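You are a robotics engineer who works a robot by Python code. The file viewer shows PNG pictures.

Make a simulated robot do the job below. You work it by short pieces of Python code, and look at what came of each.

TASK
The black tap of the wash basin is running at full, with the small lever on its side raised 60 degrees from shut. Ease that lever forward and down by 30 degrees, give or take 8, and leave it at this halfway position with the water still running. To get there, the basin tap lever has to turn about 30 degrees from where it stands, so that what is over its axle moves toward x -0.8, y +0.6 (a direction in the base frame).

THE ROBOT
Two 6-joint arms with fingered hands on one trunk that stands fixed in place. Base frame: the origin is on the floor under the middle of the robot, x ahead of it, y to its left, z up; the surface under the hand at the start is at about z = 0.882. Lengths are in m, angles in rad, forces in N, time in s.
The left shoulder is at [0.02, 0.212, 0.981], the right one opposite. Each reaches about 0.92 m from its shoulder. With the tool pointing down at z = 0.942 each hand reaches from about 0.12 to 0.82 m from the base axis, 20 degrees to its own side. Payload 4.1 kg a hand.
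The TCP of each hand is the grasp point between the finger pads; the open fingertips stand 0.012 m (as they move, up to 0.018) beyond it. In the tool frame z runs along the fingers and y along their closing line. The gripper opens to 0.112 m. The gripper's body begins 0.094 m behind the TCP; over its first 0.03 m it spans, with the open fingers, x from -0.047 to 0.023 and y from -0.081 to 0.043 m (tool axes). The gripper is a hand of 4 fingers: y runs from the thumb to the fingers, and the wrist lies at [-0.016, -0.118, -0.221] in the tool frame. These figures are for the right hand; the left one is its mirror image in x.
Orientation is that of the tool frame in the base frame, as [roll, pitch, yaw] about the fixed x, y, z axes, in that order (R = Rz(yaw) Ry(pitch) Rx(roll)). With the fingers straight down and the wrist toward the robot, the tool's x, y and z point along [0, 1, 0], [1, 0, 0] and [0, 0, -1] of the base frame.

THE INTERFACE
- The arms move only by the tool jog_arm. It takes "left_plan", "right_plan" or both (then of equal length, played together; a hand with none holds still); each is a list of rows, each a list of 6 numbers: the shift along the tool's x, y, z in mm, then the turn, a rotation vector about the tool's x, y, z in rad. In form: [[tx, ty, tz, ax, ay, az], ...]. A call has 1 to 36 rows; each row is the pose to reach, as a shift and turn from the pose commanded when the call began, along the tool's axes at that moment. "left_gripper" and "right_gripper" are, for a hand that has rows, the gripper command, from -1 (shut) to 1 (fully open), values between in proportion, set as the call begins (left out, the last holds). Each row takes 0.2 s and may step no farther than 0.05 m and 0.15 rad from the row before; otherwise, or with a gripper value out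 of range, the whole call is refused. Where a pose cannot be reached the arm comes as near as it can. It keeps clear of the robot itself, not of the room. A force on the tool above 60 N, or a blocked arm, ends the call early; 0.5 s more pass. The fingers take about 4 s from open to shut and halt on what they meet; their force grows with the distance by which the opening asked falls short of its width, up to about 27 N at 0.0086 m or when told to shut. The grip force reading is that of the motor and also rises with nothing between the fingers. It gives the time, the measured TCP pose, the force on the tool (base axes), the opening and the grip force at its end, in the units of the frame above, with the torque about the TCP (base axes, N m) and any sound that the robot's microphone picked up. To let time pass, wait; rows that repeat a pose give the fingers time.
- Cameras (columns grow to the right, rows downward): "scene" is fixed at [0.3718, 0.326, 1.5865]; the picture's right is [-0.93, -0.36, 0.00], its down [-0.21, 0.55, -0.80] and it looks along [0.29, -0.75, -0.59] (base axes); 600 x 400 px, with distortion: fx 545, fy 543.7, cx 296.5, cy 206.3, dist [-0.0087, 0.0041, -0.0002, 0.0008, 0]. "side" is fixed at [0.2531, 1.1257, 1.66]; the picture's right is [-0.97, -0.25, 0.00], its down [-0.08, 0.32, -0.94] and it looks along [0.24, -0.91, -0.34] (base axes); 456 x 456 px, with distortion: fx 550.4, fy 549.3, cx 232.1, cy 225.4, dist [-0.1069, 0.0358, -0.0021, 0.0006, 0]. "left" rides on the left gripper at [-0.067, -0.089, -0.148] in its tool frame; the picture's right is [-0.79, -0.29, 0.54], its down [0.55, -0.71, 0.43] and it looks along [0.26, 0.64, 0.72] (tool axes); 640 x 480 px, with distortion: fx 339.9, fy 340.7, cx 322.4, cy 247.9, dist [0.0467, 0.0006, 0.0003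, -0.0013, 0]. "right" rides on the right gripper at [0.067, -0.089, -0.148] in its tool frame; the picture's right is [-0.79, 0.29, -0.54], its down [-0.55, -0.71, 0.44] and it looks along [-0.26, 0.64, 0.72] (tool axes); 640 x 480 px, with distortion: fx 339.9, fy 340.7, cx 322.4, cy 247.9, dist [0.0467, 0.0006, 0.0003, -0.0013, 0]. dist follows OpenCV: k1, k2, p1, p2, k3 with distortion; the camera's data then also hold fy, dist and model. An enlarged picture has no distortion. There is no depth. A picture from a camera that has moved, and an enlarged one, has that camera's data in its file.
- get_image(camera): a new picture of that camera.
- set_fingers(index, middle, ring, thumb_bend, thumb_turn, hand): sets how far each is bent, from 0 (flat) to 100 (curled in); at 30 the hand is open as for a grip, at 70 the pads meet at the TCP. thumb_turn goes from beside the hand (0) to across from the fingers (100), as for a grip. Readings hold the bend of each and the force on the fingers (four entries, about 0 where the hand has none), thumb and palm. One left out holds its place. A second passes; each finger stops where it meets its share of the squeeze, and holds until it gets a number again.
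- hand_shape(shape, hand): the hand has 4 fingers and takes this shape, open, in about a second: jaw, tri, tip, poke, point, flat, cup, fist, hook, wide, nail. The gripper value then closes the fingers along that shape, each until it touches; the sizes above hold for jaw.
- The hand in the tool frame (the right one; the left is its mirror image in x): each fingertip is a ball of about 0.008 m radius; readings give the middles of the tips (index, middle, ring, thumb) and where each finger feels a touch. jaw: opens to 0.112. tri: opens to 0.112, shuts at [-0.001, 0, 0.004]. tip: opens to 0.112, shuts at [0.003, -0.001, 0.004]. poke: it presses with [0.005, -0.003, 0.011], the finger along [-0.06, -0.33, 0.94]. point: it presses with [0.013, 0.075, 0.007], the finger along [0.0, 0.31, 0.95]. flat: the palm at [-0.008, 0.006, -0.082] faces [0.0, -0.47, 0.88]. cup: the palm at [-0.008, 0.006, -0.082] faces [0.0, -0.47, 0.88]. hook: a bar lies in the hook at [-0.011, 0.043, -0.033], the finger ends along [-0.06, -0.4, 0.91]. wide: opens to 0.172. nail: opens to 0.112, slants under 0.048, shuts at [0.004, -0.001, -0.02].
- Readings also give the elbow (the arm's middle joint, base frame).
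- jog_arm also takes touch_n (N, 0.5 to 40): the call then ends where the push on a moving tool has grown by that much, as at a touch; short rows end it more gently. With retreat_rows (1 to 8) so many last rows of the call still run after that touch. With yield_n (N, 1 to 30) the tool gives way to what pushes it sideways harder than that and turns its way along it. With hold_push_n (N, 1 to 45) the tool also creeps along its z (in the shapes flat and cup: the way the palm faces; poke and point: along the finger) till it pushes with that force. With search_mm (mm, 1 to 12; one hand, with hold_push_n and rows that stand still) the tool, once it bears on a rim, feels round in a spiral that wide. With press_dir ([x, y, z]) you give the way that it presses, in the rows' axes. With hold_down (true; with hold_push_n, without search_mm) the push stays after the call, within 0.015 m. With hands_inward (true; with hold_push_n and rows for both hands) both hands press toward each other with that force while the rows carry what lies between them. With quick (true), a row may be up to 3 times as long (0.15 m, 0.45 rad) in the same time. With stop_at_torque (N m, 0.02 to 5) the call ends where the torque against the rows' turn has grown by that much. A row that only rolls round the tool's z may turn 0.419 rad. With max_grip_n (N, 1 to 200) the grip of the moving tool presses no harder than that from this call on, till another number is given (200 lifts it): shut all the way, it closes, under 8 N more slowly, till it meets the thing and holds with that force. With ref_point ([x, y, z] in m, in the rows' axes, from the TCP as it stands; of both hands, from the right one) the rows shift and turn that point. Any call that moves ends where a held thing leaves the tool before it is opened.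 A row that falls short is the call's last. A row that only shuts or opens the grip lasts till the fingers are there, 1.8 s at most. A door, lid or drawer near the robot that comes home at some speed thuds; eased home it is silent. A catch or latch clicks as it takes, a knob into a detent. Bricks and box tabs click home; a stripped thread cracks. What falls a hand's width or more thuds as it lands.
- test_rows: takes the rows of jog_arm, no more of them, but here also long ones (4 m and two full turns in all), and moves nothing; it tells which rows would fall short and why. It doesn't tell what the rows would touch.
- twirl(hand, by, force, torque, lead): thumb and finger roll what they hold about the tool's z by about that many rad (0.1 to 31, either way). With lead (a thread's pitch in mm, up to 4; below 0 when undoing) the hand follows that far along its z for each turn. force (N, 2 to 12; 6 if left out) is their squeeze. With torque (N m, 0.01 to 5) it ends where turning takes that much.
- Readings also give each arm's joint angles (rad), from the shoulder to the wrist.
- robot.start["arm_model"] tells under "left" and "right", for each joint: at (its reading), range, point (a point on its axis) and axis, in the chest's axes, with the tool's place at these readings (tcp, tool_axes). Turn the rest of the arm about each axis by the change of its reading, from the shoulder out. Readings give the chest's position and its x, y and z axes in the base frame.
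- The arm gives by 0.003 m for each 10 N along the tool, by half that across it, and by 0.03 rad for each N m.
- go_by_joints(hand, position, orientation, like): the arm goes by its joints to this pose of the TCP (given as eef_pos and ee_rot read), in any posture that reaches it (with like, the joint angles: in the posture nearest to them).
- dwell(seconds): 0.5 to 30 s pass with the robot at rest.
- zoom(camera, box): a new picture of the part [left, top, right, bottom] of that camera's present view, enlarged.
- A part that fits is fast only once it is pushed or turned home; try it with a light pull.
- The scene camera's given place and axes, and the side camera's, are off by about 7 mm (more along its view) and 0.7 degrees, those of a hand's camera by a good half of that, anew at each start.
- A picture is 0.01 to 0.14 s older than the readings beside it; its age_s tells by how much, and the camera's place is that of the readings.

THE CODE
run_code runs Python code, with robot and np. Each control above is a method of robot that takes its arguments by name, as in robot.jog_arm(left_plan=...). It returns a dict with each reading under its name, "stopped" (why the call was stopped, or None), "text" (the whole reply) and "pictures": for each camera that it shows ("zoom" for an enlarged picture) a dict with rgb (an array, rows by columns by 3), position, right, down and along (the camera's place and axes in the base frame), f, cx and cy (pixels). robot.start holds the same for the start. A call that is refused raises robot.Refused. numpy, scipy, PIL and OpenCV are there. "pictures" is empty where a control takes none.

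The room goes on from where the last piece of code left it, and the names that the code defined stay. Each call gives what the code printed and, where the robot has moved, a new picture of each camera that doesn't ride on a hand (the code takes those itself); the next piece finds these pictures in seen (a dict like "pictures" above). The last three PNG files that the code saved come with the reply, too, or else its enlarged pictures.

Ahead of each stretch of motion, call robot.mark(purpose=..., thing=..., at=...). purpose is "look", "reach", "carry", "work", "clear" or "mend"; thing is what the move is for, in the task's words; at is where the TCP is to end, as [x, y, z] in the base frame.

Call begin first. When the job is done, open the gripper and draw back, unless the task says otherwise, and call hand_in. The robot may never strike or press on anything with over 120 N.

Request:
begin()

```text
The code runs in /workdir/runs/start0.
t: 0.0
left_eef_pos: [0.3923, 0.0121, 1.2092]
left_ee_rot: [3.14, 0.002, 1.192]
left_contact_force: [-0.5, 1.0, 0.1]
left_ft_torque: [0.0, 0.03, 0.01]
left_finger_gap: 0.1118
left_grip_force: 0.1
left_shape: jaw
left_bend: [30.0, 30.0, 30.0, 30.0, 97.0]
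left_finger forces: [0.1, 0.0, 0.1, 0.0, 0.0, 0.1]
left_fingertips: [[-0.0125, 0.0629, 0.0039], [0.0112, 0.0645, 0.0039], [0.0347, 0.064, -0.0001], [-0.0002, -0.0633, 0.0015]]
left_joint angles: [-0.949, 0.169, 0.0, 1.599, -0.578, 1.126, 0.653]
left_elbow: [0.0788, 0.257, 1.3468]
right_eef_pos: [0.4368, -0.496, 1.1182]
right_ee_rot: [3.142, 0.001, 1.194]
right_contact_force: [1.6, 0.6, 0.0]
right_ft_torque: [0.01, 0.0, 0.01]
right_finger_gap: 0.1116
right_grip_force: 0.2
right_shape: jaw
right_bend: [30.0, 30.0, 30.0, 30.0, 97.0]
right_finger forces: [0.1, 0.0, 0.0, 0.0, 0.0, 0.0]
right_fingertips: [[0.0126, 0.0628, 0.0041], [-0.0111, 0.0636, 0.0047], [-0.0341, 0.0641, -0.001], [0.0009, -0.064, 0.0019]]
right_joint angles: [0.204, -0.007, 0.0, 1.63, -0.51, 0.822, 0.276]
right_elbow: [0.0541, -0.3491, 1.3301]
chest position: [-0.0002, 0.0007, 0.9809]
chest axes: [[1.0, 0.0, 0.0], [0.0, 1.0, 0.0], [0.0, 0.0, 1.0]]
at 0 s; pictures: scene, side
```

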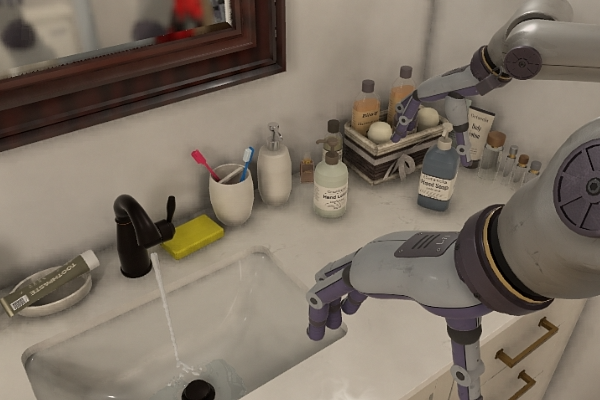

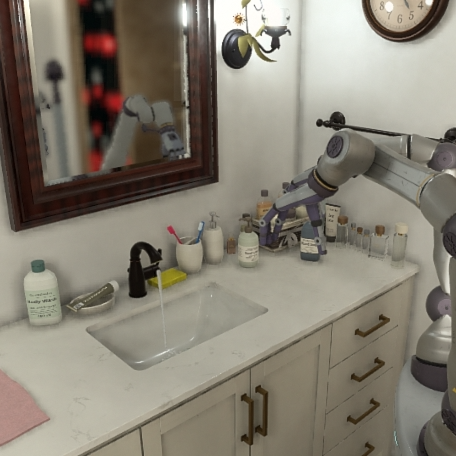

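```python
from PIL import Image
print(robot.start.keys())
print(robot.start['arm_model'])
z1=robot.zoom(camera='scene',box=[95,180,215,290])
z2=robot.zoom(camera='side',box=[110,230,190,310])
l=robot.get_image(camera='left')
def save(r,name,key=None):
    p=r['pictures']; k=key or list(p)[0]
    Image.fromarray(np.asarray(p[k]['rgb']).astype('uint8')).save(name)
    print(name,{a:(b if a!='rgb' else np.shape(b)) for a,b in p[k].items()})
save(z1,'z1.png');save(z2,'z2.png');save(l,'l.png')
```

```text
dict_keys(['stopped', 'text', 't', 'left_eef_pos', 'left_ee_rot', 'left_contact_force', 'left_ft_torque', 'left_finger_gap', 'left_grip_force', 'left_shape', 'left_bend', 'left_finger forces', 'left_fingertips', 'left_joint angles', 'left_elbow', 'right_eef_pos', 'right_ee_rot', 'right_contact_force', 'right_ft_torque', 'right_finger_gap', 'right_grip_force', 'right_shape', 'right_bend', 'right_finger forces', 'right_fingertips', 'right_joint angles', 'right_elbow', 'chest position', 'chest axes', 'pictures', 'arm_model'])
{'left': {'at': [-0.94963, 0.17017, 0.0, 1.59872, -0.5777, 1.12486, 0.65345], 'range': [[-2.25147, 2.25147], [-1.46608, 2.05949], [0.0, 0.0], [0.03491, 2.56563], [-2.86234, 2.86234], [-2.00713, 2.00713], [-3.00197, 3.00197]], 'point': [[0.02, 0.1566, -0.1514], [0.02, 0.2119, 0.0], [0.031, 0.2352, 0.1087], [0.0775, 0.2601, 0.3664], [0.1329, 0.1935, 0.4098], [0.2884, 0.0726, 0.4496], [0.3276, 0.057, 0.3938]], 'axis': [[0.0, 0.3429, 0.9394], [0.8132, 0.5467, -0.1996], [0.0, 0.0, 0.0], [0.8132, 0.5467, -0.1996], [-0.5706, 0.8164, -0.0886], [0.7438, 0.5595, 0.3657], [-0.5602, 0.2232, 0.7977]], 'slides': [False, False, False, False, False, False, False], 'tcp': [0.3924, 0.0134, 0.2284], 'tool_axes': [[0.3689, 0.9295, -0.0011], [0.9295, -0.3689, 0.0015], [0.001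, -0.0016, -1.0]]}, 'right': {'at': [0.20455, -0.00663, 0.0, 1.62979, -0.51051, 0.82275, 0.27541], 'range': [[-2.25147, 2.25147], [-1.46608, 2.05949], [0.0, 0.0], [0.03491, 2.56563], [-2.86234, 2.86234], [-2.00713, 2.00713], [-3.00197, 3.00197]], 'point': [[0.02, -0.1566, -0.1514], [0.02, -0.2119, 0.0], [0.0193, -0.2501, 0.1049], [0.0532, -0.3461, 0.3475], [0.1429, -0.3744, 0.3708], [0.3201, -0.4684, 0.3584], [0.3593, -0.4839, 0.3025]], 'axis': [[0.0, 0.3429, -0.9394], [0.2031, 0.9198, 0.3358], [0.0, 0.0, 0.0], [0.2031, 0.9198, 0.3358], [0.9778, -0.1726, -0.1187], [0.1522, 0.9747, -0.1636], [0.5597, -0.2214, -0.7986]], 'slides': [False, False, False, False, False, False, False], 'tcp': [0.4361, -0.4965, 0.137], 'tool_axes': [[0.3679, 0.9299, 0.0], [0.9299, -0.3679, 0.0001], [0.0001, 0.0, -1.0]]}}
z1.png {'position': array([0.3718, 0.326 , 1.5865]), 'right': array([-0.934 , -0.3574,  0.    ]), 'down': array([-0.2123,  0.5549, -0.8043]), 'along': array([ 0.2874, -0.7512, -0.5942]), 'f': 1953.0, 'cx': 807.9, 'cy': 94.4, 'age_s': 0.101, 'rgb': (396, 600, 3)}
z2.png {'position': array([0.2531, 1.1257, 1.66  ]), 'right': array([-0.9679, -0.2515,  0.    ]), 'down': array([-0.0843,  0.3245, -0.9421]), 'along': array([ 0.2369, -0.9119, -0.3352]), 'f': 3098.6, 'cx': 693.3, 'cy': -26.0, 'age_s': 0.104, 'rgb': (456, 456, 3)}
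l.png {'position': array([ 0.285 , -0.0153,  1.3571]), 'right': array([-0.5582, -0.6314, -0.5383]), 'down': array([-0.4553,  0.7754, -0.4376]), 'along': array([ 0.6937,  0.0009, -0.7203]), 'f': 339.9, 'cx': 322.4, 'cy': 247.9, 'fy': 340.7, 'dist': array([ 0.0467,  0.0006,  0.0003, -0.0013,  0.    ]), 'model': 'radial', 'age_s': 0.052, 'rgb': (480, 640, 3)}
at 3 s; pictures: z1.png, z2.png, l.png
```

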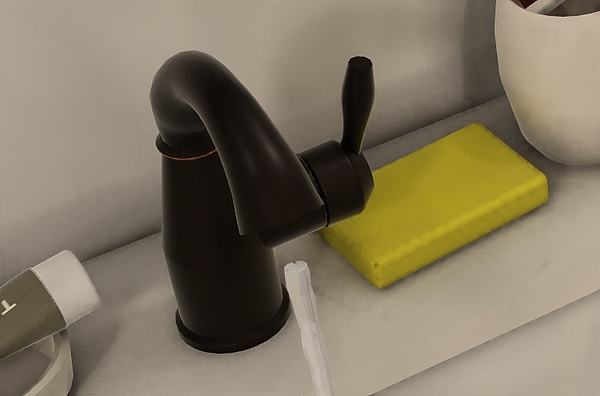

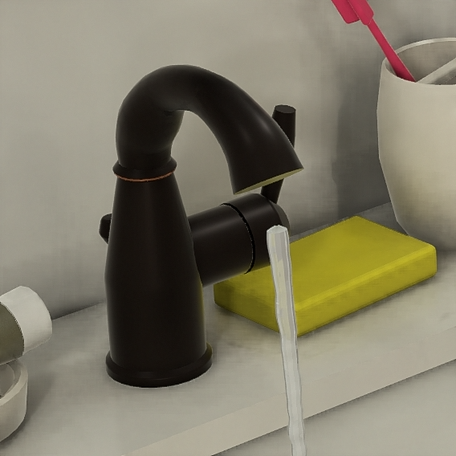

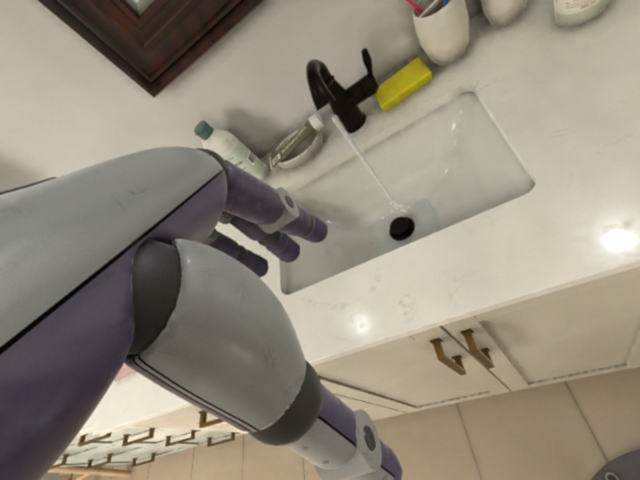

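```python
z3=robot.zoom(camera='left',box=[295,35,405,145])
r=robot.get_image(camera='right')
z1b=robot.zoom(camera='scene',box=[130,185,200,255])
save(z3,'z3.png');save(r,'r.png');save(z1b,'z1b.png')
```

```text
z3.png {'position': array([ 0.285 , -0.0153,  1.3571]), 'right': array([-0.5582, -0.6314, -0.5383]), 'down': array([-0.4553,  0.7754, -0.4375]), 'along': array([ 0.6937,  0.0009, -0.7203]), 'f': 1528.5, 'cx': 196.5, 'cy': 938.8, 'age_s': 0.05, 'rgb': (480, 640, 3)}
r.png {'position': array([ 0.377 , -0.4014,  1.2668]), 'right': array([-0.0262, -0.8423,  0.5384]), 'down': array([-0.8641, -0.2517, -0.4359]), 'along': array([ 0.5027, -0.4767, -0.7211]), 'f': 339.9, 'cx': 322.4, 'cy': 247.9, 'fy': 340.7, 'dist': array([ 0.0467,  0.0006,  0.0003, -0.0013,  0.    ]), 'model': 'radial', 'age_s': 0.052, 'rgb': (480, 640, 3)}
z1b.png {'position': array([0.3718, 0.326 , 1.5865]), 'right': array([-0.934 , -0.3574,  0.    ]), 'down': array([-0.2123,  0.5549, -0.8043]), 'along': array([ 0.2874, -0.7512, -0.5942]), 'f': 3071.9, 'cx': 1042.2, 'cy': 120.1, 'age_s': 0.099, 'rgb': (396, 600, 3)}
at 7 s; pictures: z3.png, r.png, z1b.png
```

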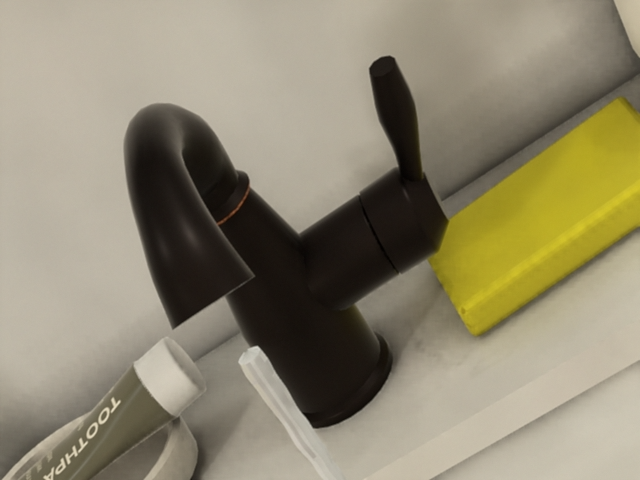

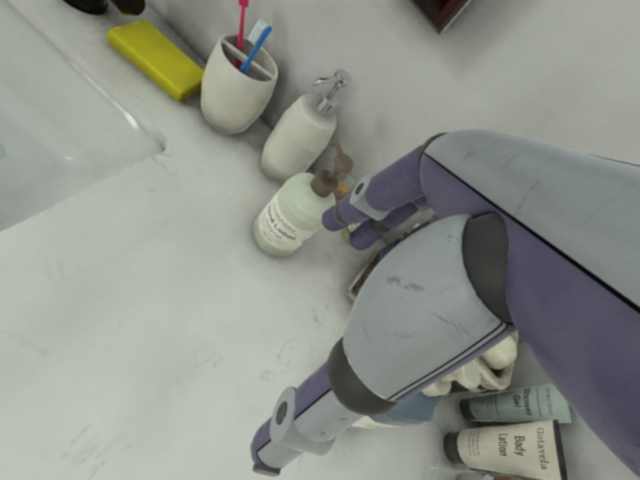

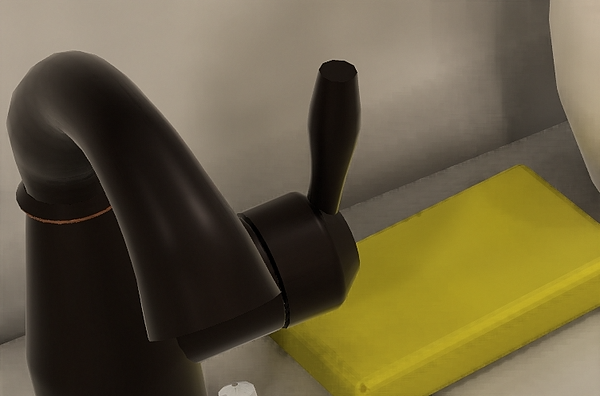

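```python
def cam(r,key=None):
    p=r['pictures']; return p[key or list(p)[0]]
def ray(c,u,v):
    d=np.array(c['right'])*(u-c['cx'])/c['f']+np.array(c['down'])*(v-c['cy'])/c.get('fy',c['f'])+np.array(c['along'])
    return np.array(c['position']),d/np.linalg.norm(d)
def proj(c,P):
    d=np.array(P)-c['position']; z=d@c['along']
    return np.array([c['cx']+c['f']*(d@c['right'])/z,c['cy']+c.get('fy',c['f'])*(d@c['down'])/z])
def tri(obs,name=''):
    A=np.zeros((3,3));b=np.zeros(3)
    for c,u,v in obs:
        o,d=ray(c,u,v);M=np.eye(3)-np.outer(d,d);A+=M;b+=M@o
    P=np.linalg.solve(A,b)
    res=[]
    for c,u,v in obs:
        o,d=ray(c,u,v);M=np.eye(3)-np.outer(d,d);res.append(np.round(1000*M@(o-P),1))
    print(name,np.round(P,4),res);return P
def onz(c,u,v,z):
    o,d=ray(c,u,v);return o+d*(z-o[2])/d[2]
C1,C1b,C2,C3=cam(z1),cam(z1b),cam(z2),cam(z3)
tip=tri([(C1b,338,70),(C2,285,109),(C3,383,66)],'tip')
root=tri([(C1b,324,208),(C2,269,200),(C3,412,178)],'root')
tri([(C1,379,288),(C2,297,337),(C3,476,336)],'sponge corner bottom')
tri([(C1,476,123),(C2,357,217),(C3,622,98)],'sponge far corner top')
tri([(C1,296,265),(C2,277,230),(C3,250,352)],'water start')
for n,c in (('a',C1),('b',C2),('c',C3)):
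    a=np.asarray(c['rgb']).astype(float)
    a=np.clip((a/110)**0.7*255,0,255).astype('uint8')
    Image.fromarray(a).resize((a.shape[1]*2,a.shape[0]*2),Image.BICUBIC).save(n+'.png')
```

```text
tip [ 0.8726 -0.3559  1.0079] [array([ 3.7,  4.3, -1.8]), array([-0.1, -2.7,  6.2]), array([-3.6, -1.6, -4.4])]
root [ 0.8803 -0.3466  0.9556] [array([ 3.7,  4.5, -1.8]), array([ 0.5, -2.9,  6.5]), array([-4.2, -1.6, -4.8])]
sponge corner bottom [ 0.8581 -0.3228  0.8857] [array([ 5. ,  5.2, -1.3]), array([ 0. , -3.1,  5.9]), array([-5. , -2.1, -4.6])]
sponge far corner top [ 0.8715 -0.4565  0.8982] [array([ 5. ,  5.1, -2.1]), array([ 0.4, -3.2,  7. ]), array([-5.4, -1.9, -4.9])]
water start [ 0.8203 -0.2136  1.0035] [array([ 3.2,  4. , -1.2]), array([ 0.2, -2.6,  5.5]), array([-3.4, -1.5, -4.2])]
at 7 s; pictures: a.png, b.png, c.png
```

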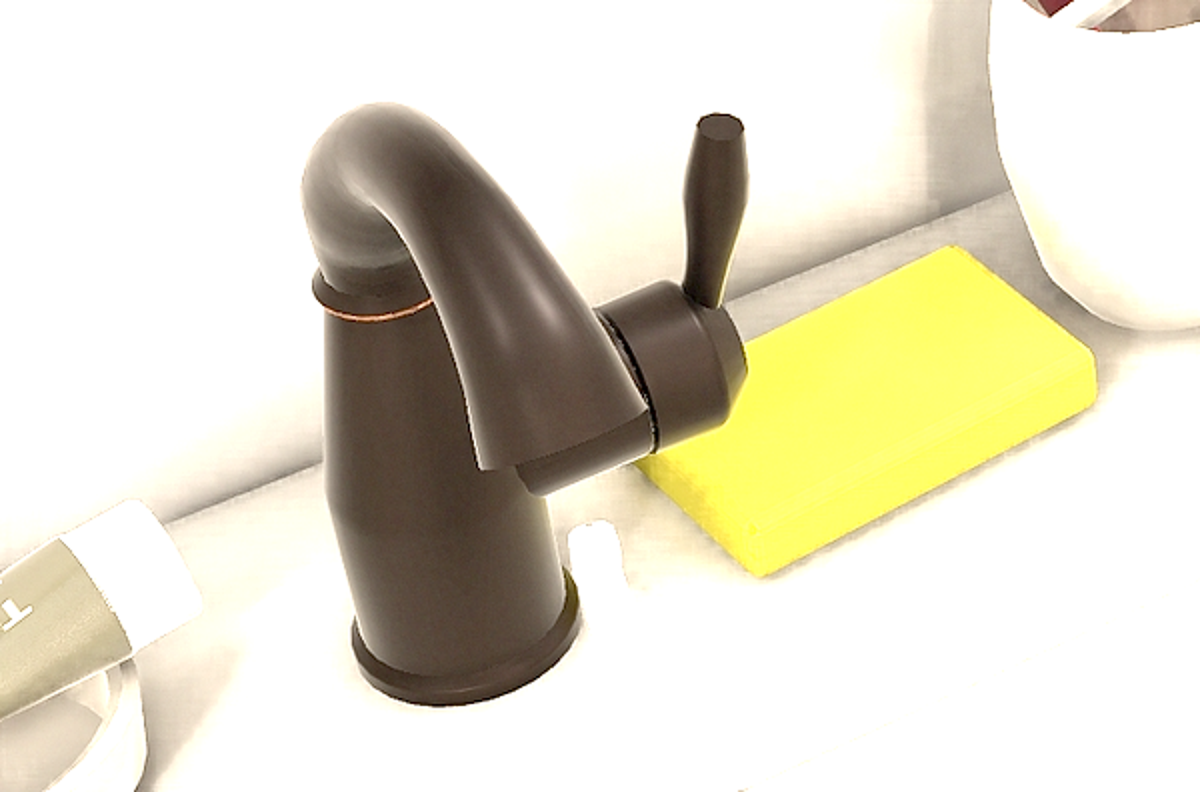

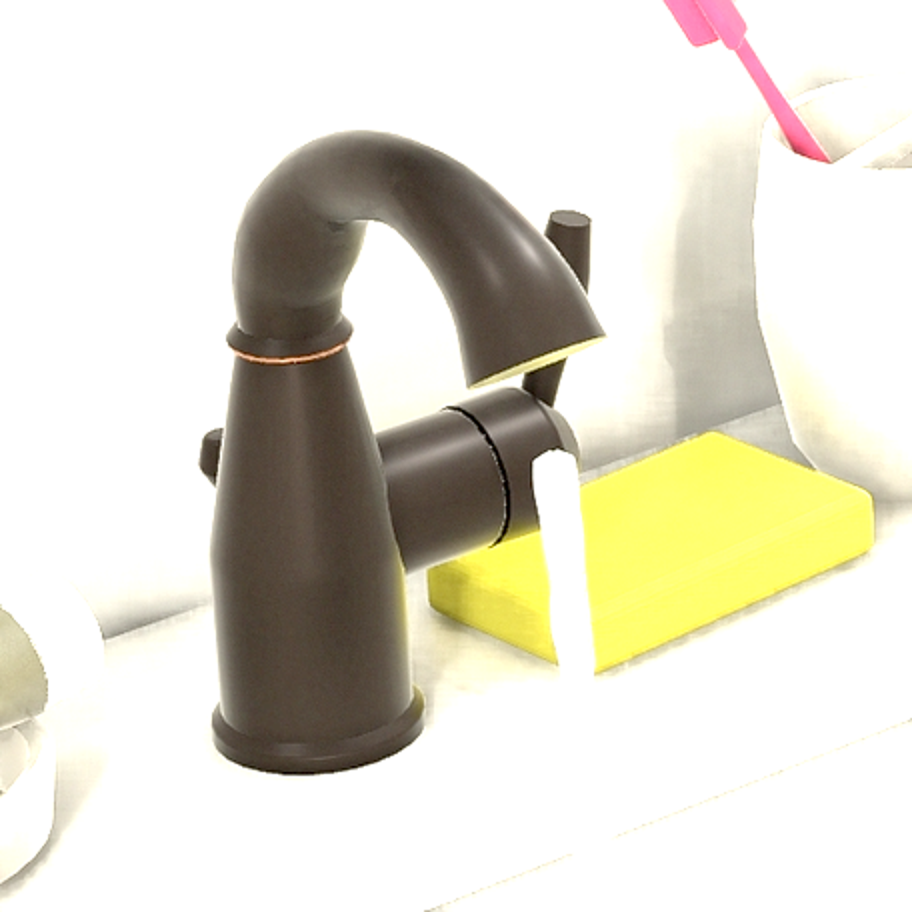

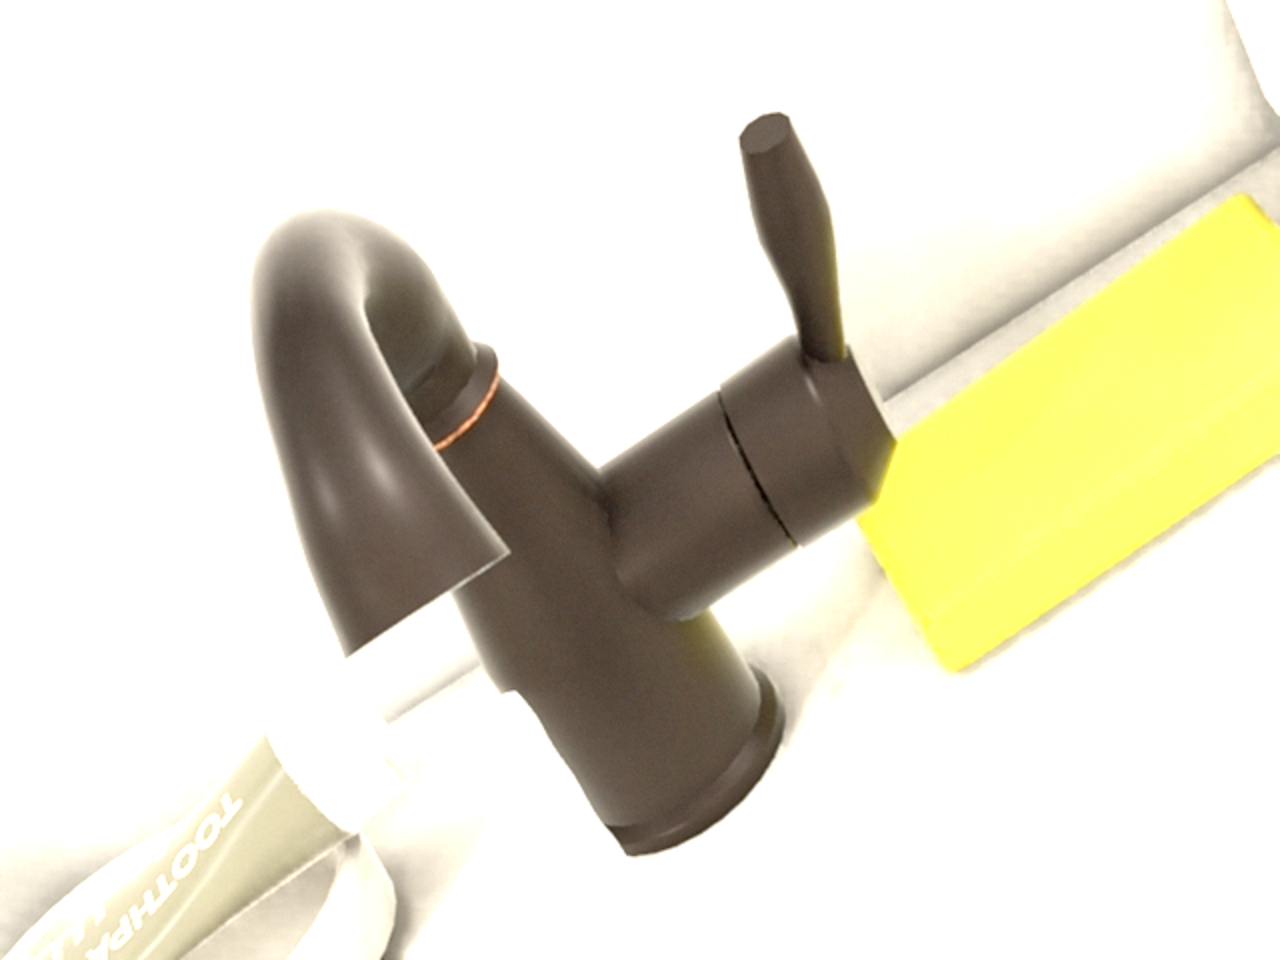

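```python
import cv2
S=robot.start['pictures']['scene'];D=robot.start['pictures']['side'];Lc=cam(l);Rc=cam(r)
def ray(c,u,v):
    if 'dist' in c and c['dist'] is not None:
        K=np.array([[c['f'],0,c['cx']],[0,c.get('fy',c['f']),c['cy']],[0,0,1.]])
        x,y=cv2.undistortPoints(np.array([[[u,v]]],float),K,np.array(c['dist'],float))[0,0]
    else: x,y=(u-c['cx'])/c['f'],(v-c['cy'])/c['f']
    d=np.array(c['right'])*x+np.array(c['down'])*y+np.array(c['along'])
    return np.array(c['position']),d/np.linalg.norm(d)
np.set_printoptions(precision=4,suppress=True)
for n,c,pts in (('back edge L',C3,[(445,200),(638,76),(195,360)]),('back edge S',C1,[(365,151),(494,100),(85,262)]),('back edge D',C2,[(55,319),(105,302),(388,203)]),('front edge L',Lc,[(320,362),(630,270)]),('front D',D,[(100,441),(410,278)])):
    P=[onz(c,*p,0.882) for p in pts];print(n,P,np.degrees(np.arctan2(*(P[1]-P[0])[[1,0]])))
tri([(S,195,153),(D,169,227)],'red brush')
tri([(S,249,148),(D,202,222),(Rc,268,27)],'blue brush')
tri([(S,273,125),(D,213,213),(Rc,342,76)],'dispenser top')
tri([(S,330,141),(D,247,215),(Rc,343,160)],'lotion top')
tri([(S,286,71),(D,218,182)],'mirror corner R')
tri([(D,13,231),(Lc,154,96)],'mirror corner L')
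tri([(S,446,125),(D,309,212)],'soap top')
tri([(C1,190,147),(C2,145,171),(C3,222,203)],'ring centre')
tri([(C1,233,315),(C2,159,366),(C3,342,383)],'base centre')
za=robot.zoom(camera='scene',box=[370,40,520,180]);save(za,'za.png')
zb=robot.zoom(camera='scene',box=[290,210,520,400]);save(zb,'zb.png')
zc=robot.zoom(camera='side',box=[140,150,340,300]);save(zc,'zc.png')
```

```text
back edge L [array([ 0.9407, -0.395 ,  0.882 ]), array([ 0.8815, -0.4831,  0.882 ]), array([ 1.0281, -0.2658,  0.882 ])] -123.88794121917839
back edge S [array([ 0.9343, -0.4202,  0.882 ]), array([ 0.8878, -0.4915,  0.882 ]), array([ 1.025 , -0.2808,  0.882 ])] -123.12706371120123
back edge D [array([ 1.0078, -0.3309,  0.882 ]), array([ 0.9896, -0.3587,  0.882 ]), array([ 0.8797, -0.5331,  0.882 ])] -123.17152737502605
front edge L [array([0.5858, 0.1299, 0.882 ]), array([ 0.3537, -0.2116,  0.882 ])] -124.20168690643051
front D [array([0.7334, 0.3424, 0.882 ]), array([ 0.0929, -0.6293,  0.882 ])] -123.38948593655675
red brush [ 0.8622 -0.4229  1.0654] [array([-1.5, -0.1, -1.2]), array([1.5, 0.1, 1.2])]
blue brush [ 0.7687 -0.4691  1.0723] [array([ 1.4,  2.3, -2.4]), array([-0.7, -1.5,  3.5]), array([-0.7, -0.8, -1.1])]
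dispenser top [ 0.7602 -0.5647  1.0739] [array([ 1.8,  1.8, -1.8]), array([-1. , -1.3,  2.8]), array([-0.7, -0.6, -1. ])]
lotion top [ 0.6393 -0.5652  1.0671] [array([ 2.3,  4.3, -6.1]), array([ 2.7, -3.3, 11.5]), array([-4.9, -1. , -5.4])]
mirror corner R [ 0.7465 -0.5923  1.1777] [array([-1.8, -0.2, -1.2]), array([1.8, 0.2, 1.2])]
mirror corner L [ 1.1607 -0.0399  1.158 ] [array([ 0.6, -0.7,  2.7]), array([-0.6,  0.7, -2.7])]
soap top [ 0.4455 -0.6941  1.0664] [array([-4.7, -0.9,  1.1]), array([ 4.7,  0.9, -1.1])]
ring centre [ 0.9246 -0.2816  0.9954] [array([ 3.9,  6.5, -2.9]), array([-0.5, -3.2,  6.4]), array([-3.4, -3.3, -3.5])]
base centre [ 0.9231 -0.2814  0.8802] [array([ 4.5,  5.2, -0.9]), array([-0.1, -3.1,  5.5]), array([-4.4, -2.1, -4.6])]
za.png {'position': array([0.3718, 0.326 , 1.5865]), 'right': array([-0.934 , -0.3574,  0.    ]), 'down': array([-0.2123,  0.5549, -0.8043]), 'along': array([ 0.2874, -0.7512, -0.5942]), 'f': 1535.0, 'cx': -118.6, 'cy': 469.9, 'age_s': 0.096, 'rgb': (396, 600, 3)}
zb.png {'position': array([0.3718, 0.326 , 1.5865]), 'right': array([-0.934 , -0.3574,  0.    ]), 'down': array([-0.2123,  0.5549, -0.8043]), 'along': array([ 0.2874, -0.7512, -0.5942]), 'f': 1130.3, 'cx': 74.7, 'cy': -7.8, 'age_s': 0.056, 'rgb': (396, 600, 3)}
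zc.png {'position': array([0.2531, 1.1257, 1.66  ]), 'right': array([-0.9679, -0.2515,  0.    ]), 'down': array([-0.0843,  0.3245, -0.9421]), 'along': array([ 0.2369, -0.9119, -0.3352]), 'f': 1247.1, 'cx': 209.9, 'cy': 228.5, 'age_s': 0.045, 'rgb': (456, 456, 3)}
at 11 s; pictures: za.png, zb.png, zc.png
```

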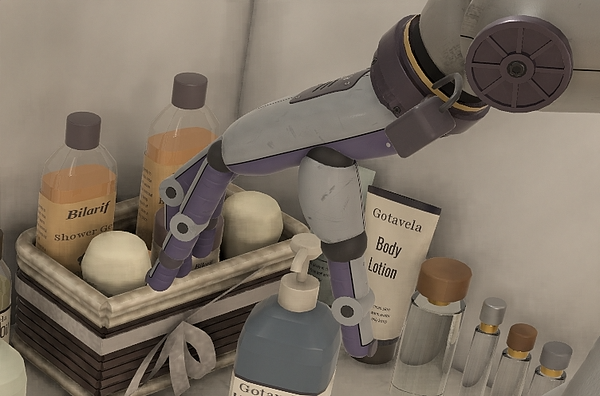

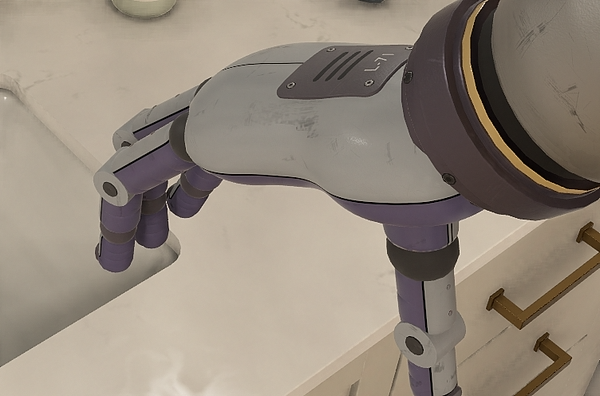

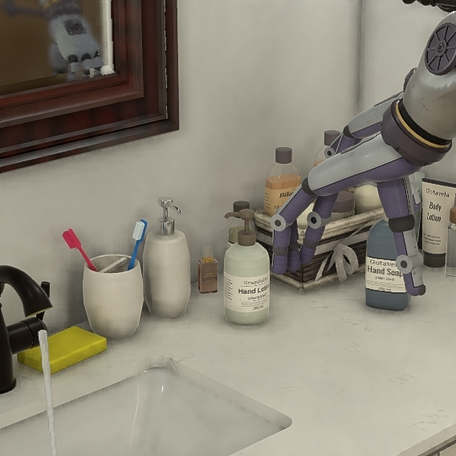

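```python
ta=robot.zoom(camera='scene',box=[150,115,310,265]);save(ta,'za.png')
tb=robot.zoom(camera='left',box=[360,0,540,135]);save(tb,'zb.png')
tc=robot.zoom(camera='right',box=[60,0,300,180]);save(tc,'zc.png')
```

```text
za.png {'position': array([0.3718, 0.326 , 1.5865]), 'right': array([-0.934 , -0.3574,  0.    ]), 'down': array([-0.2123,  0.5549, -0.8043]), 'along': array([ 0.2874, -0.7512, -0.5942]), 'f': 1432.3, 'cx': 475.0, 'cy': 240.7, 'age_s': 0.09, 'rgb': (396, 600, 3)}
zb.png {'position': array([ 0.285 , -0.0153,  1.3571]), 'right': array([-0.5582, -0.6314, -0.5383]), 'down': array([-0.4553,  0.7754, -0.4376]), 'along': array([ 0.6937,  0.0009, -0.7203]), 'f': 1234.2, 'cx': -134.4, 'cy': 878.9, 'age_s': 0.021, 'rgb': (480, 640, 3)}
zc.png {'position': array([ 0.377 , -0.4014,  1.2668]), 'right': array([-0.0262, -0.8423,  0.5384]), 'down': array([-0.8641, -0.2516, -0.4359]), 'along': array([ 0.5027, -0.4767, -0.7212]), 'f': 927.8, 'cx': 696.9, 'cy': 659.5, 'age_s': 0.022, 'rgb': (480, 640, 3)}
at 14 s; pictures: za.png, zb.png, zc.png
```

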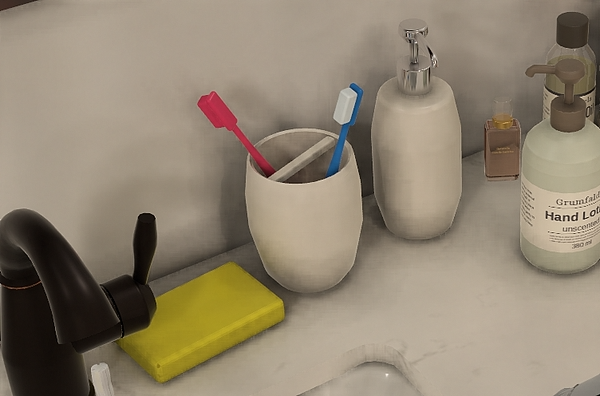

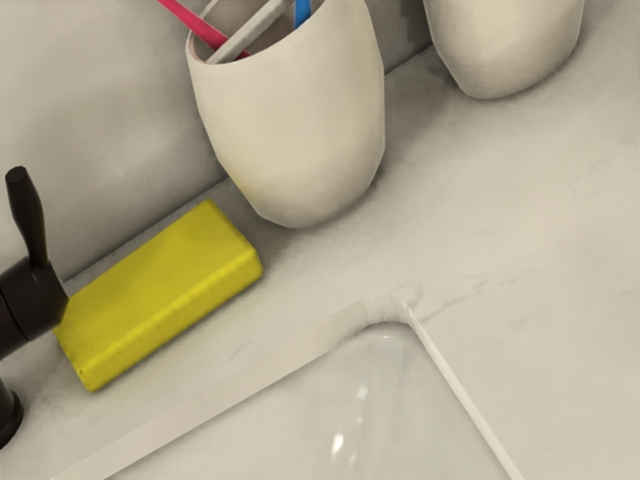

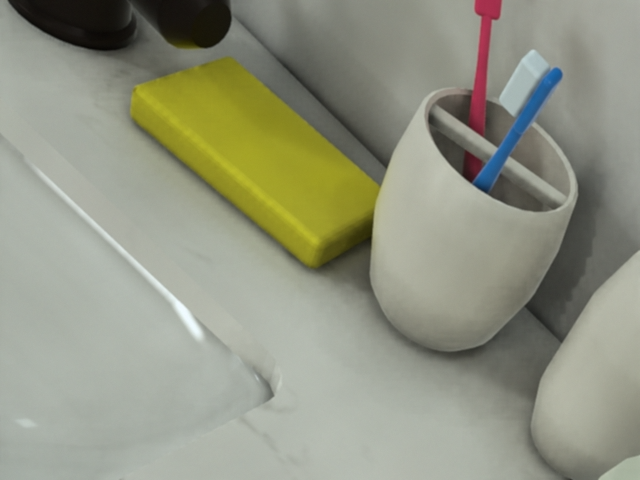

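```python
from scipy.spatial.transform import Rotation as Ro, Slerp
from scipy.optimize import least_squares
TA,TB,TC,ZC=cam(ta),cam(tb),cam(tc),cam(zc)
feat={
'tip':[('S',C1b,338,70),('D',C2,285,109),('L',C3,383,66)],
'root':[('S',C1b,324,208),('D',C2,269,200),('L',C3,412,178)],
'sp1':[('S',C1,380,288),('D',C2,295,337),('L',C3,477,336),('R',TC,131,117)],
'sp2':[('S',C1,476,123),('D',C2,357,217),('L',C3,621,98)],
'sp3':[('S',TA,285,319),('L',TB,262,274),('R',TC,314,267),('D',C2,437,272)],
'water':[('S',C1,296,265),('D',C2,277,230),('L',C3,250,352)],
'redneck':[('S',TA,232,124),('R',TC,487,16),('D',ZC,79,246)],
'bluetop':[('S',TA,357,86),('R',TC,557,72),('D',ZC,144,221)],
'bar':[('S',TA,273,179),('L',TB,212,61),('R',TC,433,111)],
'ring':[('S',C1,190,145),('D',C2,145,171),('L',C3,222,201)],
'base':[('S',C1,233,315),('D',C2,159,366),('L',C3,342,383)],
'disp':[('S',TA,413,26),('D',ZC,166,201),('R',Rc,342,76)],
'mirL':[('D',D,13,231),('L',Lc,154,96)],
'drain':[('S',S,199,392),('L',Lc,401,227)],
}
names=list(feat);cn=['S','D','L','R']
import io,contextlib
with contextlib.redirect_stdout(io.StringIO()):
    P0=np.array([tri([o[1:] for o in feat[n]]) for n in names])
rays={n:[(o[0],)+ray(*o[1:]) for o in feat[n]] for n in names}
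sig={'S':(0.005,0.008),'D':(0.005,0.008),'L':(0.003,0.005),'R':(0.003,0.005)}
def res(x):
    c=x[:24].reshape(4,6);P=x[24:].reshape(-1,3);o=[]
    for i,n in enumerate(names):
        for k,oo,d in rays[n]:
            j=cn.index(k);v=P[i]-oo-c[j,:3];v/=np.linalg.norm(v)
            o+=list((v-Ro.from_rotvec(c[j,3:]).apply(d))/0.001)
        if n in('sp1','sp3','base'):o.append((P[i,2]-0.883)/0.002)
    for j,k in enumerate(cn):o+=list(c[j,:3]/sig[k][0])+list(c[j,3:]/sig[k][1])
    return np.array(o)
sol=least_squares(res,np.r_[np.zeros(24),P0.ravel()],loss='soft_l1')
cc=sol.x[:24].reshape(4,6);PP=dict(zip(names,sol.x[24:].reshape(-1,3)));print(cc,sol.cost)
F=np.array([-0.835,0.550,0]);F/=np.linalg.norm(F);Lx=np.array([F[1],-F[0],0]);U=np.array([0,0,1.]);B=np.array([F,Lx,U])
for n in names:print(n,PP[n],B@(PP[n]-PP['tip']))
def fix(c,k):
    j=cn.index(k);R=Ro.from_rotvec(cc[j,3:]);c=dict(c);c['position']=c['position']+cc[j,:3]
    for a in('right','down','along'):c[a]=R.apply(np.array(c[a]))
    return c
for c,k,p in((C3,'L',(445,200)),(C3,'L',(638,76)),(C3,'L',(195,360)),(C1,'S',(365,151)),(C1,'S',(85,262)),(TC,'R',(300,82)),(TC,'R',(545,325))):print('wall',B@(onz(fix(c,k),*p,0.882)-PP['tip']))
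h=tri([(fix(C3,'L'),379.5,234),(fix(C2,'D'),235,239)],'hub seam');print(B@(h-PP['tip']))
h=tri([(fix(TA,'S'),207,96),(fix(ZC,'D'),67,232)],'red top');print(B@(h-PP['tip']))
```

```text
[[ 0.0001 -0.0013 -0.0005  0.0009  0.0027 -0.0012]
 [-0.001   0.0027  0.0005  0.0056 -0.0007 -0.0001]
 [ 0.007   0.0008 -0.0013  0.0007 -0.0016  0.0084]
 [-0.0042 -0.0013 -0.0017 -0.001   0.0049 -0.0019]] 12.879220993580875
tip [ 0.8685 -0.3454  1.0097] [0. 0. 0.]
root [ 0.8769 -0.337   0.9571] [-0.0024  0.0116 -0.0526]
sp1 [ 0.8579 -0.3165  0.8847] [ 0.0247  0.0183 -0.125 ]
sp2 [ 0.8685 -0.445   0.9005] [-0.0548 -0.0832 -0.1092]
sp3 [ 0.8091 -0.4151  0.8842] [ 0.0112 -0.0908 -0.1255]
water [ 0.8181 -0.2067  1.0041] [ 0.1183  0.0881 -0.0056]
redneck [ 0.8589 -0.453   1.025 ] [-0.0512 -0.0951  0.0153]
bluetop [ 0.7663 -0.4749  1.0659] [ 0.0141 -0.1643  0.0562]
bar [ 0.8226 -0.4429  0.9909] [-0.0153 -0.1067 -0.0188]
ring [ 0.9227 -0.275   0.9963] [-0.0066  0.0886 -0.0134]
base [ 0.9206 -0.2735  0.8816] [-0.004   0.0887 -0.1281]
disp [ 0.7629 -0.5713  1.0649] [-0.0362 -0.2468  0.0552]
mirL [ 1.1571 -0.0307  1.1577] [-0.0679  0.4216  0.148 ]
drain [ 0.7373 -0.1542  0.7456] [ 0.2147  0.0874 -0.264 ]
wall [-0.0923  0.0098 -0.1277]
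wall [-0.092  -0.0963 -0.1277]
wall [-0.0933  0.1658 -0.1277]
wall [-0.0912 -0.0277 -0.1277]
wall [-0.0903  0.1379 -0.1277]
wall [-0.0954  0.0194 -0.1277]
wall [-0.0954 -0.1808 -0.1277]
hub seam [ 0.8904 -0.3166  0.9417] [array([ 0.1, -0. ,  0.1]), array([-0.1,  0. , -0.1])]
[-0.0025  0.036  -0.0679]
red top [ 0.8765 -0.452   1.0458] [array([0.2, 0. , 0.1]), array([-0.2, -0. , -0.1])]
[-0.0653 -0.0846  0.0361]
at 14 s; pictures: none, as the robot has not moved
```

```python
T0=PP['tip'].copy()
def Rtool(az,tilt):
    a,t=np.radians(az),np.radians(tilt)
    f=np.array([np.cos(a),np.sin(a),0]);x=np.array([-np.sin(a),np.cos(a),0])
    z=f*np.sin(t)-U*np.cos(t);return np.c_[x,np.cross(z,x),z]
cmdP=np.array(robot.start['right_eef_pos']);cmdR=Ro.from_euler('xyz',robot.start['right_ee_rot']).as_matrix()
def rows(poses):
    return [[float(v) for v in np.r_[1000*cmdR.T@(p-cmdP),Ro.from_matrix(cmdR.T@R).as_rotvec()]] for p,R in poses]
goal=T0-0.028*F-0.012*U
AM=robot.start['arm_model']['right'];CH=np.array(robot.start['chest position'])
def fk(q):
    R=np.eye(3);t=np.zeros(3);pts=[]
    for i in range(7):
        p=np.array(AM['point'][i]);pts.append(R@p+t+CH)
        Ri=Ro.from_rotvec(np.array(AM['axis'][i])*(q[i]-AM['at'][i])).as_matrix()
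        t=t+R@(p-Ri@p);R=R@Ri
    return R@np.array(AM['tcp'])+t+CH,R@np.array(AM['tool_axes']).T,pts
def ik(P,R,q0=None):
    q0=np.array(AM['at'] if q0 is None else q0);idx=[0,1,3,4,5,6];rg=np.array(AM['range'])[idx]
    def f(x):
        q=np.zeros(7);q[idx]=x;p,r,_=fk(q);return np.r_[p-P,0.3*Ro.from_matrix(r.T@R).as_rotvec()]
    s=least_squares(f,q0[idx],bounds=(rg[:,0],rg[:,1]));q=np.zeros(7);q[idx]=s.x;return q,np.linalg.norm(s.fun)
for az in(-15,-22):
    for tl in(36,40,44,48):
        q,e=ik(goal,Rtool(az,tl))
        print(az,tl,q,round(e,4),fk(q)[2][3],robot.test_rows(right_plan=rows([(goal,Rtool(az,tl))]))['text'][:300])
```

```text
-15 36 [ 0.0773  1.1884  0.      0.5499 -1.4587  0.2653  1.1628] 0.0 [ 0.3776 -0.2733  1.0702] every row is in reach
right fingertips at the last pose, as now bent (base frame): [[0.946, -0.363, 1.031], [0.941, -0.386, 1.032], [0.932, -0.407, 1.035], [0.842, -0.348, 0.958]]
-15 40 [ 0.1542  1.1227  0.      0.7059 -2.231   0.2114  1.9228] 0.0 [ 0.3669 -0.3059  1.0831] every row is in reach
right fingertips at the last pose, as now bent (base frame): [[0.943, -0.363, 1.035], [0.938, -0.385, 1.036], [0.93, -0.407, 1.039], [0.845, -0.349, 0.955]]
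-15 44 [ 0.05    1.4433  0.      0.0349 -1.014   0.2967  0.6718] 0.0055 [ 0.3932 -0.2326  0.9851] every row is in reach
right fingertips at the last pose, as now bent (base frame): [[0.941, -0.362, 1.038], [0.935, -0.384, 1.039], [0.927, -0.406, 1.042], [0.848, -0.35, 0.952]]
-15 48 [ 0.1357  1.1492  0.      0.3768  1.8359 -0.1448 -2.1769] 0.0 [ 0.3711 -0.2971  1.0763] every row is in reach
right fingertips at the last pose, as now bent (base frame): [[0.938, -0.361, 1.042], [0.933, -0.384, 1.042], [0.924, -0.405, 1.045], [0.851, -0.35, 0.949]]
-22 36 [ 0.0409  1.2503  0.      0.4459 -1.4821  0.4122  1.213 ] 0.0016 [ 0.3842 -0.2536  1.0535] every row is in reach
right fingertips at the last pose, as now bent (base frame): [[0.945, -0.37, 1.031], [0.937, -0.392, 1.032], [0.926, -0.412, 1.035], [0.844, -0.342, 0.958]]
-22 40 [ 0.0982  1.1541  0.      0.6891 -2.0474  0.3799  1.7835] 0.0 [ 0.3732 -0.2841  1.0792] every row is in reach
right fingertips at the last pose, as now bent (base frame): [[0.943, -0.369, 1.035], [0.935, -0.391, 1.036], [0.924, -0.411, 1.039], [0.847, -0.343, 0.955]]
-22 44 [ 0.1288  1.1303  0.      0.7594 -2.3592  0.4088  2.0844] 0.0 [ 0.3691 -0.2968  1.0835] every row is in reach
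right fingertips at the last pose, as now bent (base frame): [[0.94, -0.368, 1.038], [0.932, -0.39, 1.039], [0.921, -0.41, 1.042], [0.85, -0.344, 0.952]]
-22 48 [ 0.1492  1.1242  0.      0.7954 -2.5742  0.4607  2.2876] 0.0 [ 0.3673 -0.3041  1.0832] every row is in reach
right fingertips at the last pose, as now bent (base frame): [[0.938, -0.367, 1.042], [0.93, -0.389, 1.042], [0.918, -0.409, 1.045], [0.853, -0.346, 0.949]]
at 18 s; pictures: scene, side
```

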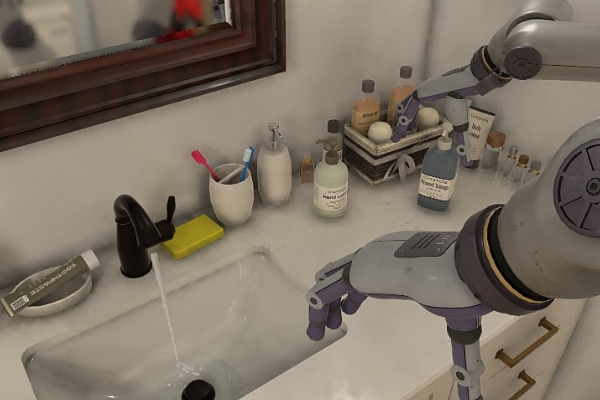

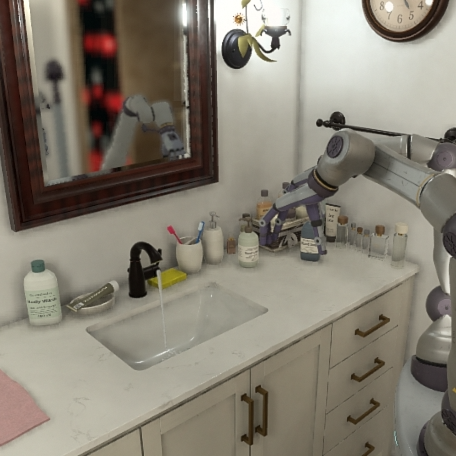

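```python
def bez(Ps,s):
    Ps=[np.array(p,float) for p in Ps]
    while len(Ps)>1:Ps=[a+(b-a)*s for a,b in zip(Ps[:-1],Ps[1:])]
    return Ps[0]
def ease(s):return s*s*(3-2*s)
spout=[T0+B.T@np.array(p) for p in[(-0.005,0.088,0),(0.005,0.088,0.03),(0.03,0.088,0.05),(0.06,0.088,0.055),(0.09,0.088,0.04),(0.113,0.088,0.012)]]
for az,tl in((-22,38),(-26,38),(-24,40)):
    Rg=Rtool(az,tl);pre=T0+0.01*F+0.045*U
    sl=Slerp([0,1],Ro.from_matrix([cmdR,Rg]));N=18
    path=[(bez([cmdP,[0.58,-0.36,1.14],pre+0.13*F-0.03*Lx+0.06*U,pre],ease(i/N)),sl(ease(i/N)).as_matrix()) for i in range(1,N+1)]
    ext=[(T0-0.028*F+0.02*U,Rg),(goal,Rg),(T0+0.0*F-0.015*U,Rg),(T0+0.018*F-0.018*U,Rg),(T0+0.005*F+0.03*U,Rg)]
    q=None;print(az,tl)
    for i,(p,R) in enumerate(path+ext):
        q,e=ik(p,R,q);c=p+R@np.array([0.067,-0.089,-0.148])
        if i%2 or i>=N:print(p,np.round(q,2),round(e,4),'elb',np.round(fk(q)[2][3],2),'cam-spout',round(min(np.linalg.norm(c-s) for s in spout),3))
```

```text
-22 38
[ 0.4516 -0.4823  1.1203] [ 0.16  0.    0.    1.65 -0.57  0.8   0.36] 0.0 elb [ 0.06 -0.34  1.33] cam-spout 0.527
[ 0.4915 -0.4479  1.1242] [ 0.06  0.04  0.    1.69 -0.73  0.74  0.57] 0.0 elb [ 0.07 -0.34  1.33] cam-spout 0.488
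[ 0.5498 -0.405   1.1259] [-0.03  0.13  0.    1.7  -0.96  0.67  0.85] 0.0 elb [ 0.11 -0.33  1.32] cam-spout 0.433
[ 0.6191 -0.3652  1.1218] [-0.07  0.27  0.    1.66 -1.24  0.61  1.15] 0.0 elb [ 0.15 -0.32  1.31] cam-spout 0.369
[ 0.6911 -0.3376  1.1108] [-0.08  0.44  0.    1.56 -1.52  0.57  1.41] 0.0 elb [ 0.21 -0.31  1.29] cam-spout 0.303
[ 0.7575 -0.3258  1.0941] [-0.05  0.61  0.    1.39 -1.75  0.54  1.61] 0.0 elb [ 0.26 -0.3   1.25] cam-spout 0.238
[ 0.8114 -0.3276  1.0757] [-0.01  0.77  0.    1.2  -1.9   0.5   1.72] 0.0 elb [ 0.31 -0.29  1.21] cam-spout 0.181
[ 0.8472 -0.3355  1.0607] [ 0.02  0.9   0.    1.02 -1.97  0.47  1.75] 0.0 elb [ 0.33 -0.29  1.17] cam-spout 0.141
[ 0.8601 -0.3399  1.0547] [ 0.03  0.96  0.    0.94 -1.98  0.45  1.75] 0.0 elb [ 0.34 -0.28  1.15] cam-spout 0.125
[ 0.8919 -0.3608  1.0297] [ 0.03  1.22  0.    0.44 -1.49  0.41  1.21] 0.0029 elb [ 0.38 -0.25  1.07] cam-spout 0.087
[ 0.8919 -0.3608  0.9977] [ 0.07  1.18  0.    0.61 -1.82  0.38  1.56] 0.0 elb [ 0.38 -0.27  1.07] cam-spout 0.073
[ 0.8685 -0.3454  0.9947] [ 0.09  1.02  0.    0.95 -2.22  0.45  1.98] 0.0 elb [ 0.36 -0.3   1.12] cam-spout 0.087
[ 0.8535 -0.3355  0.9917] [ 0.09  0.96  0.    1.09 -2.33  0.5   2.11] 0.0 elb [ 0.35 -0.3   1.14] cam-spout 0.099
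[ 0.8643 -0.3426  1.0397] [ 0.05  0.98  0.    0.93 -2.03  0.44  1.79] 0.0 elb [ 0.35 -0.29  1.14] cam-spout 0.114
-26 38
[ 0.4516 -0.4823  1.1203] [ 0.16  0.    0.    1.65 -0.57  0.8   0.36] 0.0 elb [ 0.06 -0.34  1.33] cam-spout 0.526
[ 0.4915 -0.4479  1.1242] [ 0.06  0.04  0.    1.69 -0.74  0.74  0.59] 0.0 elb [ 0.07 -0.34  1.33] cam-spout 0.486
[ 0.5498 -0.405   1.1259] [-0.03  0.14  0.    1.71 -0.99  0.68  0.88] 0.0 elb [ 0.11 -0.33  1.32] cam-spout 0.43
[ 0.6191 -0.3652  1.1218] [-0.08  0.28  0.    1.66 -1.26  0.64  1.19] 0.0 elb [ 0.16 -0.32  1.31] cam-spout 0.366
[ 0.6911 -0.3376  1.1108] [-0.09  0.45  0.    1.55 -1.53  0.62  1.44] 0.0 elb [ 0.21 -0.3   1.29] cam-spout 0.298
[ 0.7575 -0.3258  1.0941] [-0.07  0.63  0.    1.38 -1.73  0.6   1.62] 0.0 elb [ 0.27 -0.29  1.25] cam-spout 0.233
[ 0.8114 -0.3276  1.0757] [-0.04  0.79  0.    1.18 -1.86  0.58  1.7 ] 0.0 elb [ 0.31 -0.28  1.21] cam-spout 0.175
[ 0.8472 -0.3355  1.0607] [-0.01  0.93  0.    0.99 -1.91  0.56  1.72] 0.0 elb [ 0.34 -0.28  1.16] cam-spout 0.134
[ 0.8601 -0.3399  1.0547] [ 0.    0.99  0.    0.9  -1.92  0.54  1.71] 0.0 elb [ 0.35 -0.27  1.15] cam-spout 0.119
[ 0.8919 -0.3608  1.0297] [ 0.01  1.23  0.    0.44 -1.56  0.49  1.3 ] 0.0061 elb [ 0.38 -0.25  1.06] cam-spout 0.078
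[ 0.8919 -0.3608  0.9977] [ 0.03  1.28  0.    0.43 -1.62  0.47  1.36] 0.0005 elb [ 0.39 -0.25  1.05] cam-spout 0.063
[ 0.8685 -0.3454  0.9947] [ 0.06  1.05  0.    0.93 -2.12  0.53  1.92] 0.0 elb [ 0.36 -0.28  1.12] cam-spout 0.078
[ 0.8535 -0.3355  0.9917] [ 0.06  0.99  0.    1.07 -2.22  0.58  2.04] 0.0 elb [ 0.35 -0.29  1.14] cam-spout 0.091
[ 0.8643 -0.3426  1.0397] [ 0.02  1.01  0.    0.89 -1.95  0.53  1.74] 0.0 elb [ 0.35 -0.27  1.14] cam-spout 0.107
-24 40
[ 0.4516 -0.4823  1.1203] [ 0.16  0.    0.    1.65 -0.57  0.8   0.36] 0.0 elb [ 0.06 -0.34  1.33] cam-spout 0.526
[ 0.4915 -0.4479  1.1242] [ 0.06  0.04  0.    1.7  -0.74  0.73  0.58] 0.0 elb [ 0.07 -0.34  1.33] cam-spout 0.487
[ 0.5498 -0.405   1.1259] [-0.03  0.13  0.    1.72 -0.99  0.66  0.89] 0.0 elb [ 0.1  -0.33  1.32] cam-spout 0.432
[ 0.6191 -0.3652  1.1218] [-0.07  0.27  0.    1.69 -1.3   0.61  1.21] 0.0 elb [ 0.15 -0.32  1.31] cam-spout 0.368
[ 0.6911 -0.3376  1.1108] [-0.08  0.43  0.    1.58 -1.59  0.58  1.49] 0.0 elb [ 0.21 -0.31  1.29] cam-spout 0.301
[ 0.7575 -0.3258  1.0941] [-0.05  0.61  0.    1.41 -1.83  0.57  1.7 ] 0.0 elb [ 0.26 -0.3   1.25] cam-spout 0.235
[ 0.8114 -0.3276  1.0757] [-0.01  0.77  0.    1.22 -1.99  0.55  1.81] 0.0 elb [ 0.31 -0.29  1.21] cam-spout 0.177
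[ 0.8472 -0.3355  1.0607] [ 0.02  0.9   0.    1.04 -2.07  0.52  1.86] 0.0 elb [ 0.33 -0.29  1.17] cam-spout 0.136
[ 0.8601 -0.3399  1.0547] [ 0.03  0.96  0.    0.96 -2.08  0.5   1.86] 0.0 elb [ 0.34 -0.28  1.15] cam-spout 0.121
[ 0.8919 -0.3608  1.0297] [ 0.03  1.23  0.    0.46 -1.64  0.43  1.36] 0.0 elb [ 0.38 -0.25  1.06] cam-spout 0.081
[ 0.8919 -0.3608  0.9977] [ 0.08  1.17  0.    0.66 -1.99  0.42  1.74] 0.0 elb [ 0.38 -0.28  1.07] cam-spout 0.066
[ 0.8685 -0.3454  0.9947] [ 0.09  1.03  0.    0.97 -2.28  0.51  2.06] 0.0 elb [ 0.36 -0.29  1.12] cam-spout 0.082
[ 0.8535 -0.3355  0.9917] [ 0.08  0.97  0.    1.1  -2.37  0.56  2.16] 0.0 elb [ 0.35 -0.3   1.14] cam-spout 0.095
[ 0.8643 -0.3426  1.0397] [ 0.05  0.98  0.    0.95 -2.12  0.5   1.9 ] 0.0 elb [ 0.35 -0.29  1.14] cam-spout 0.109
at 18 s; pictures: none, as the robot has not moved
```

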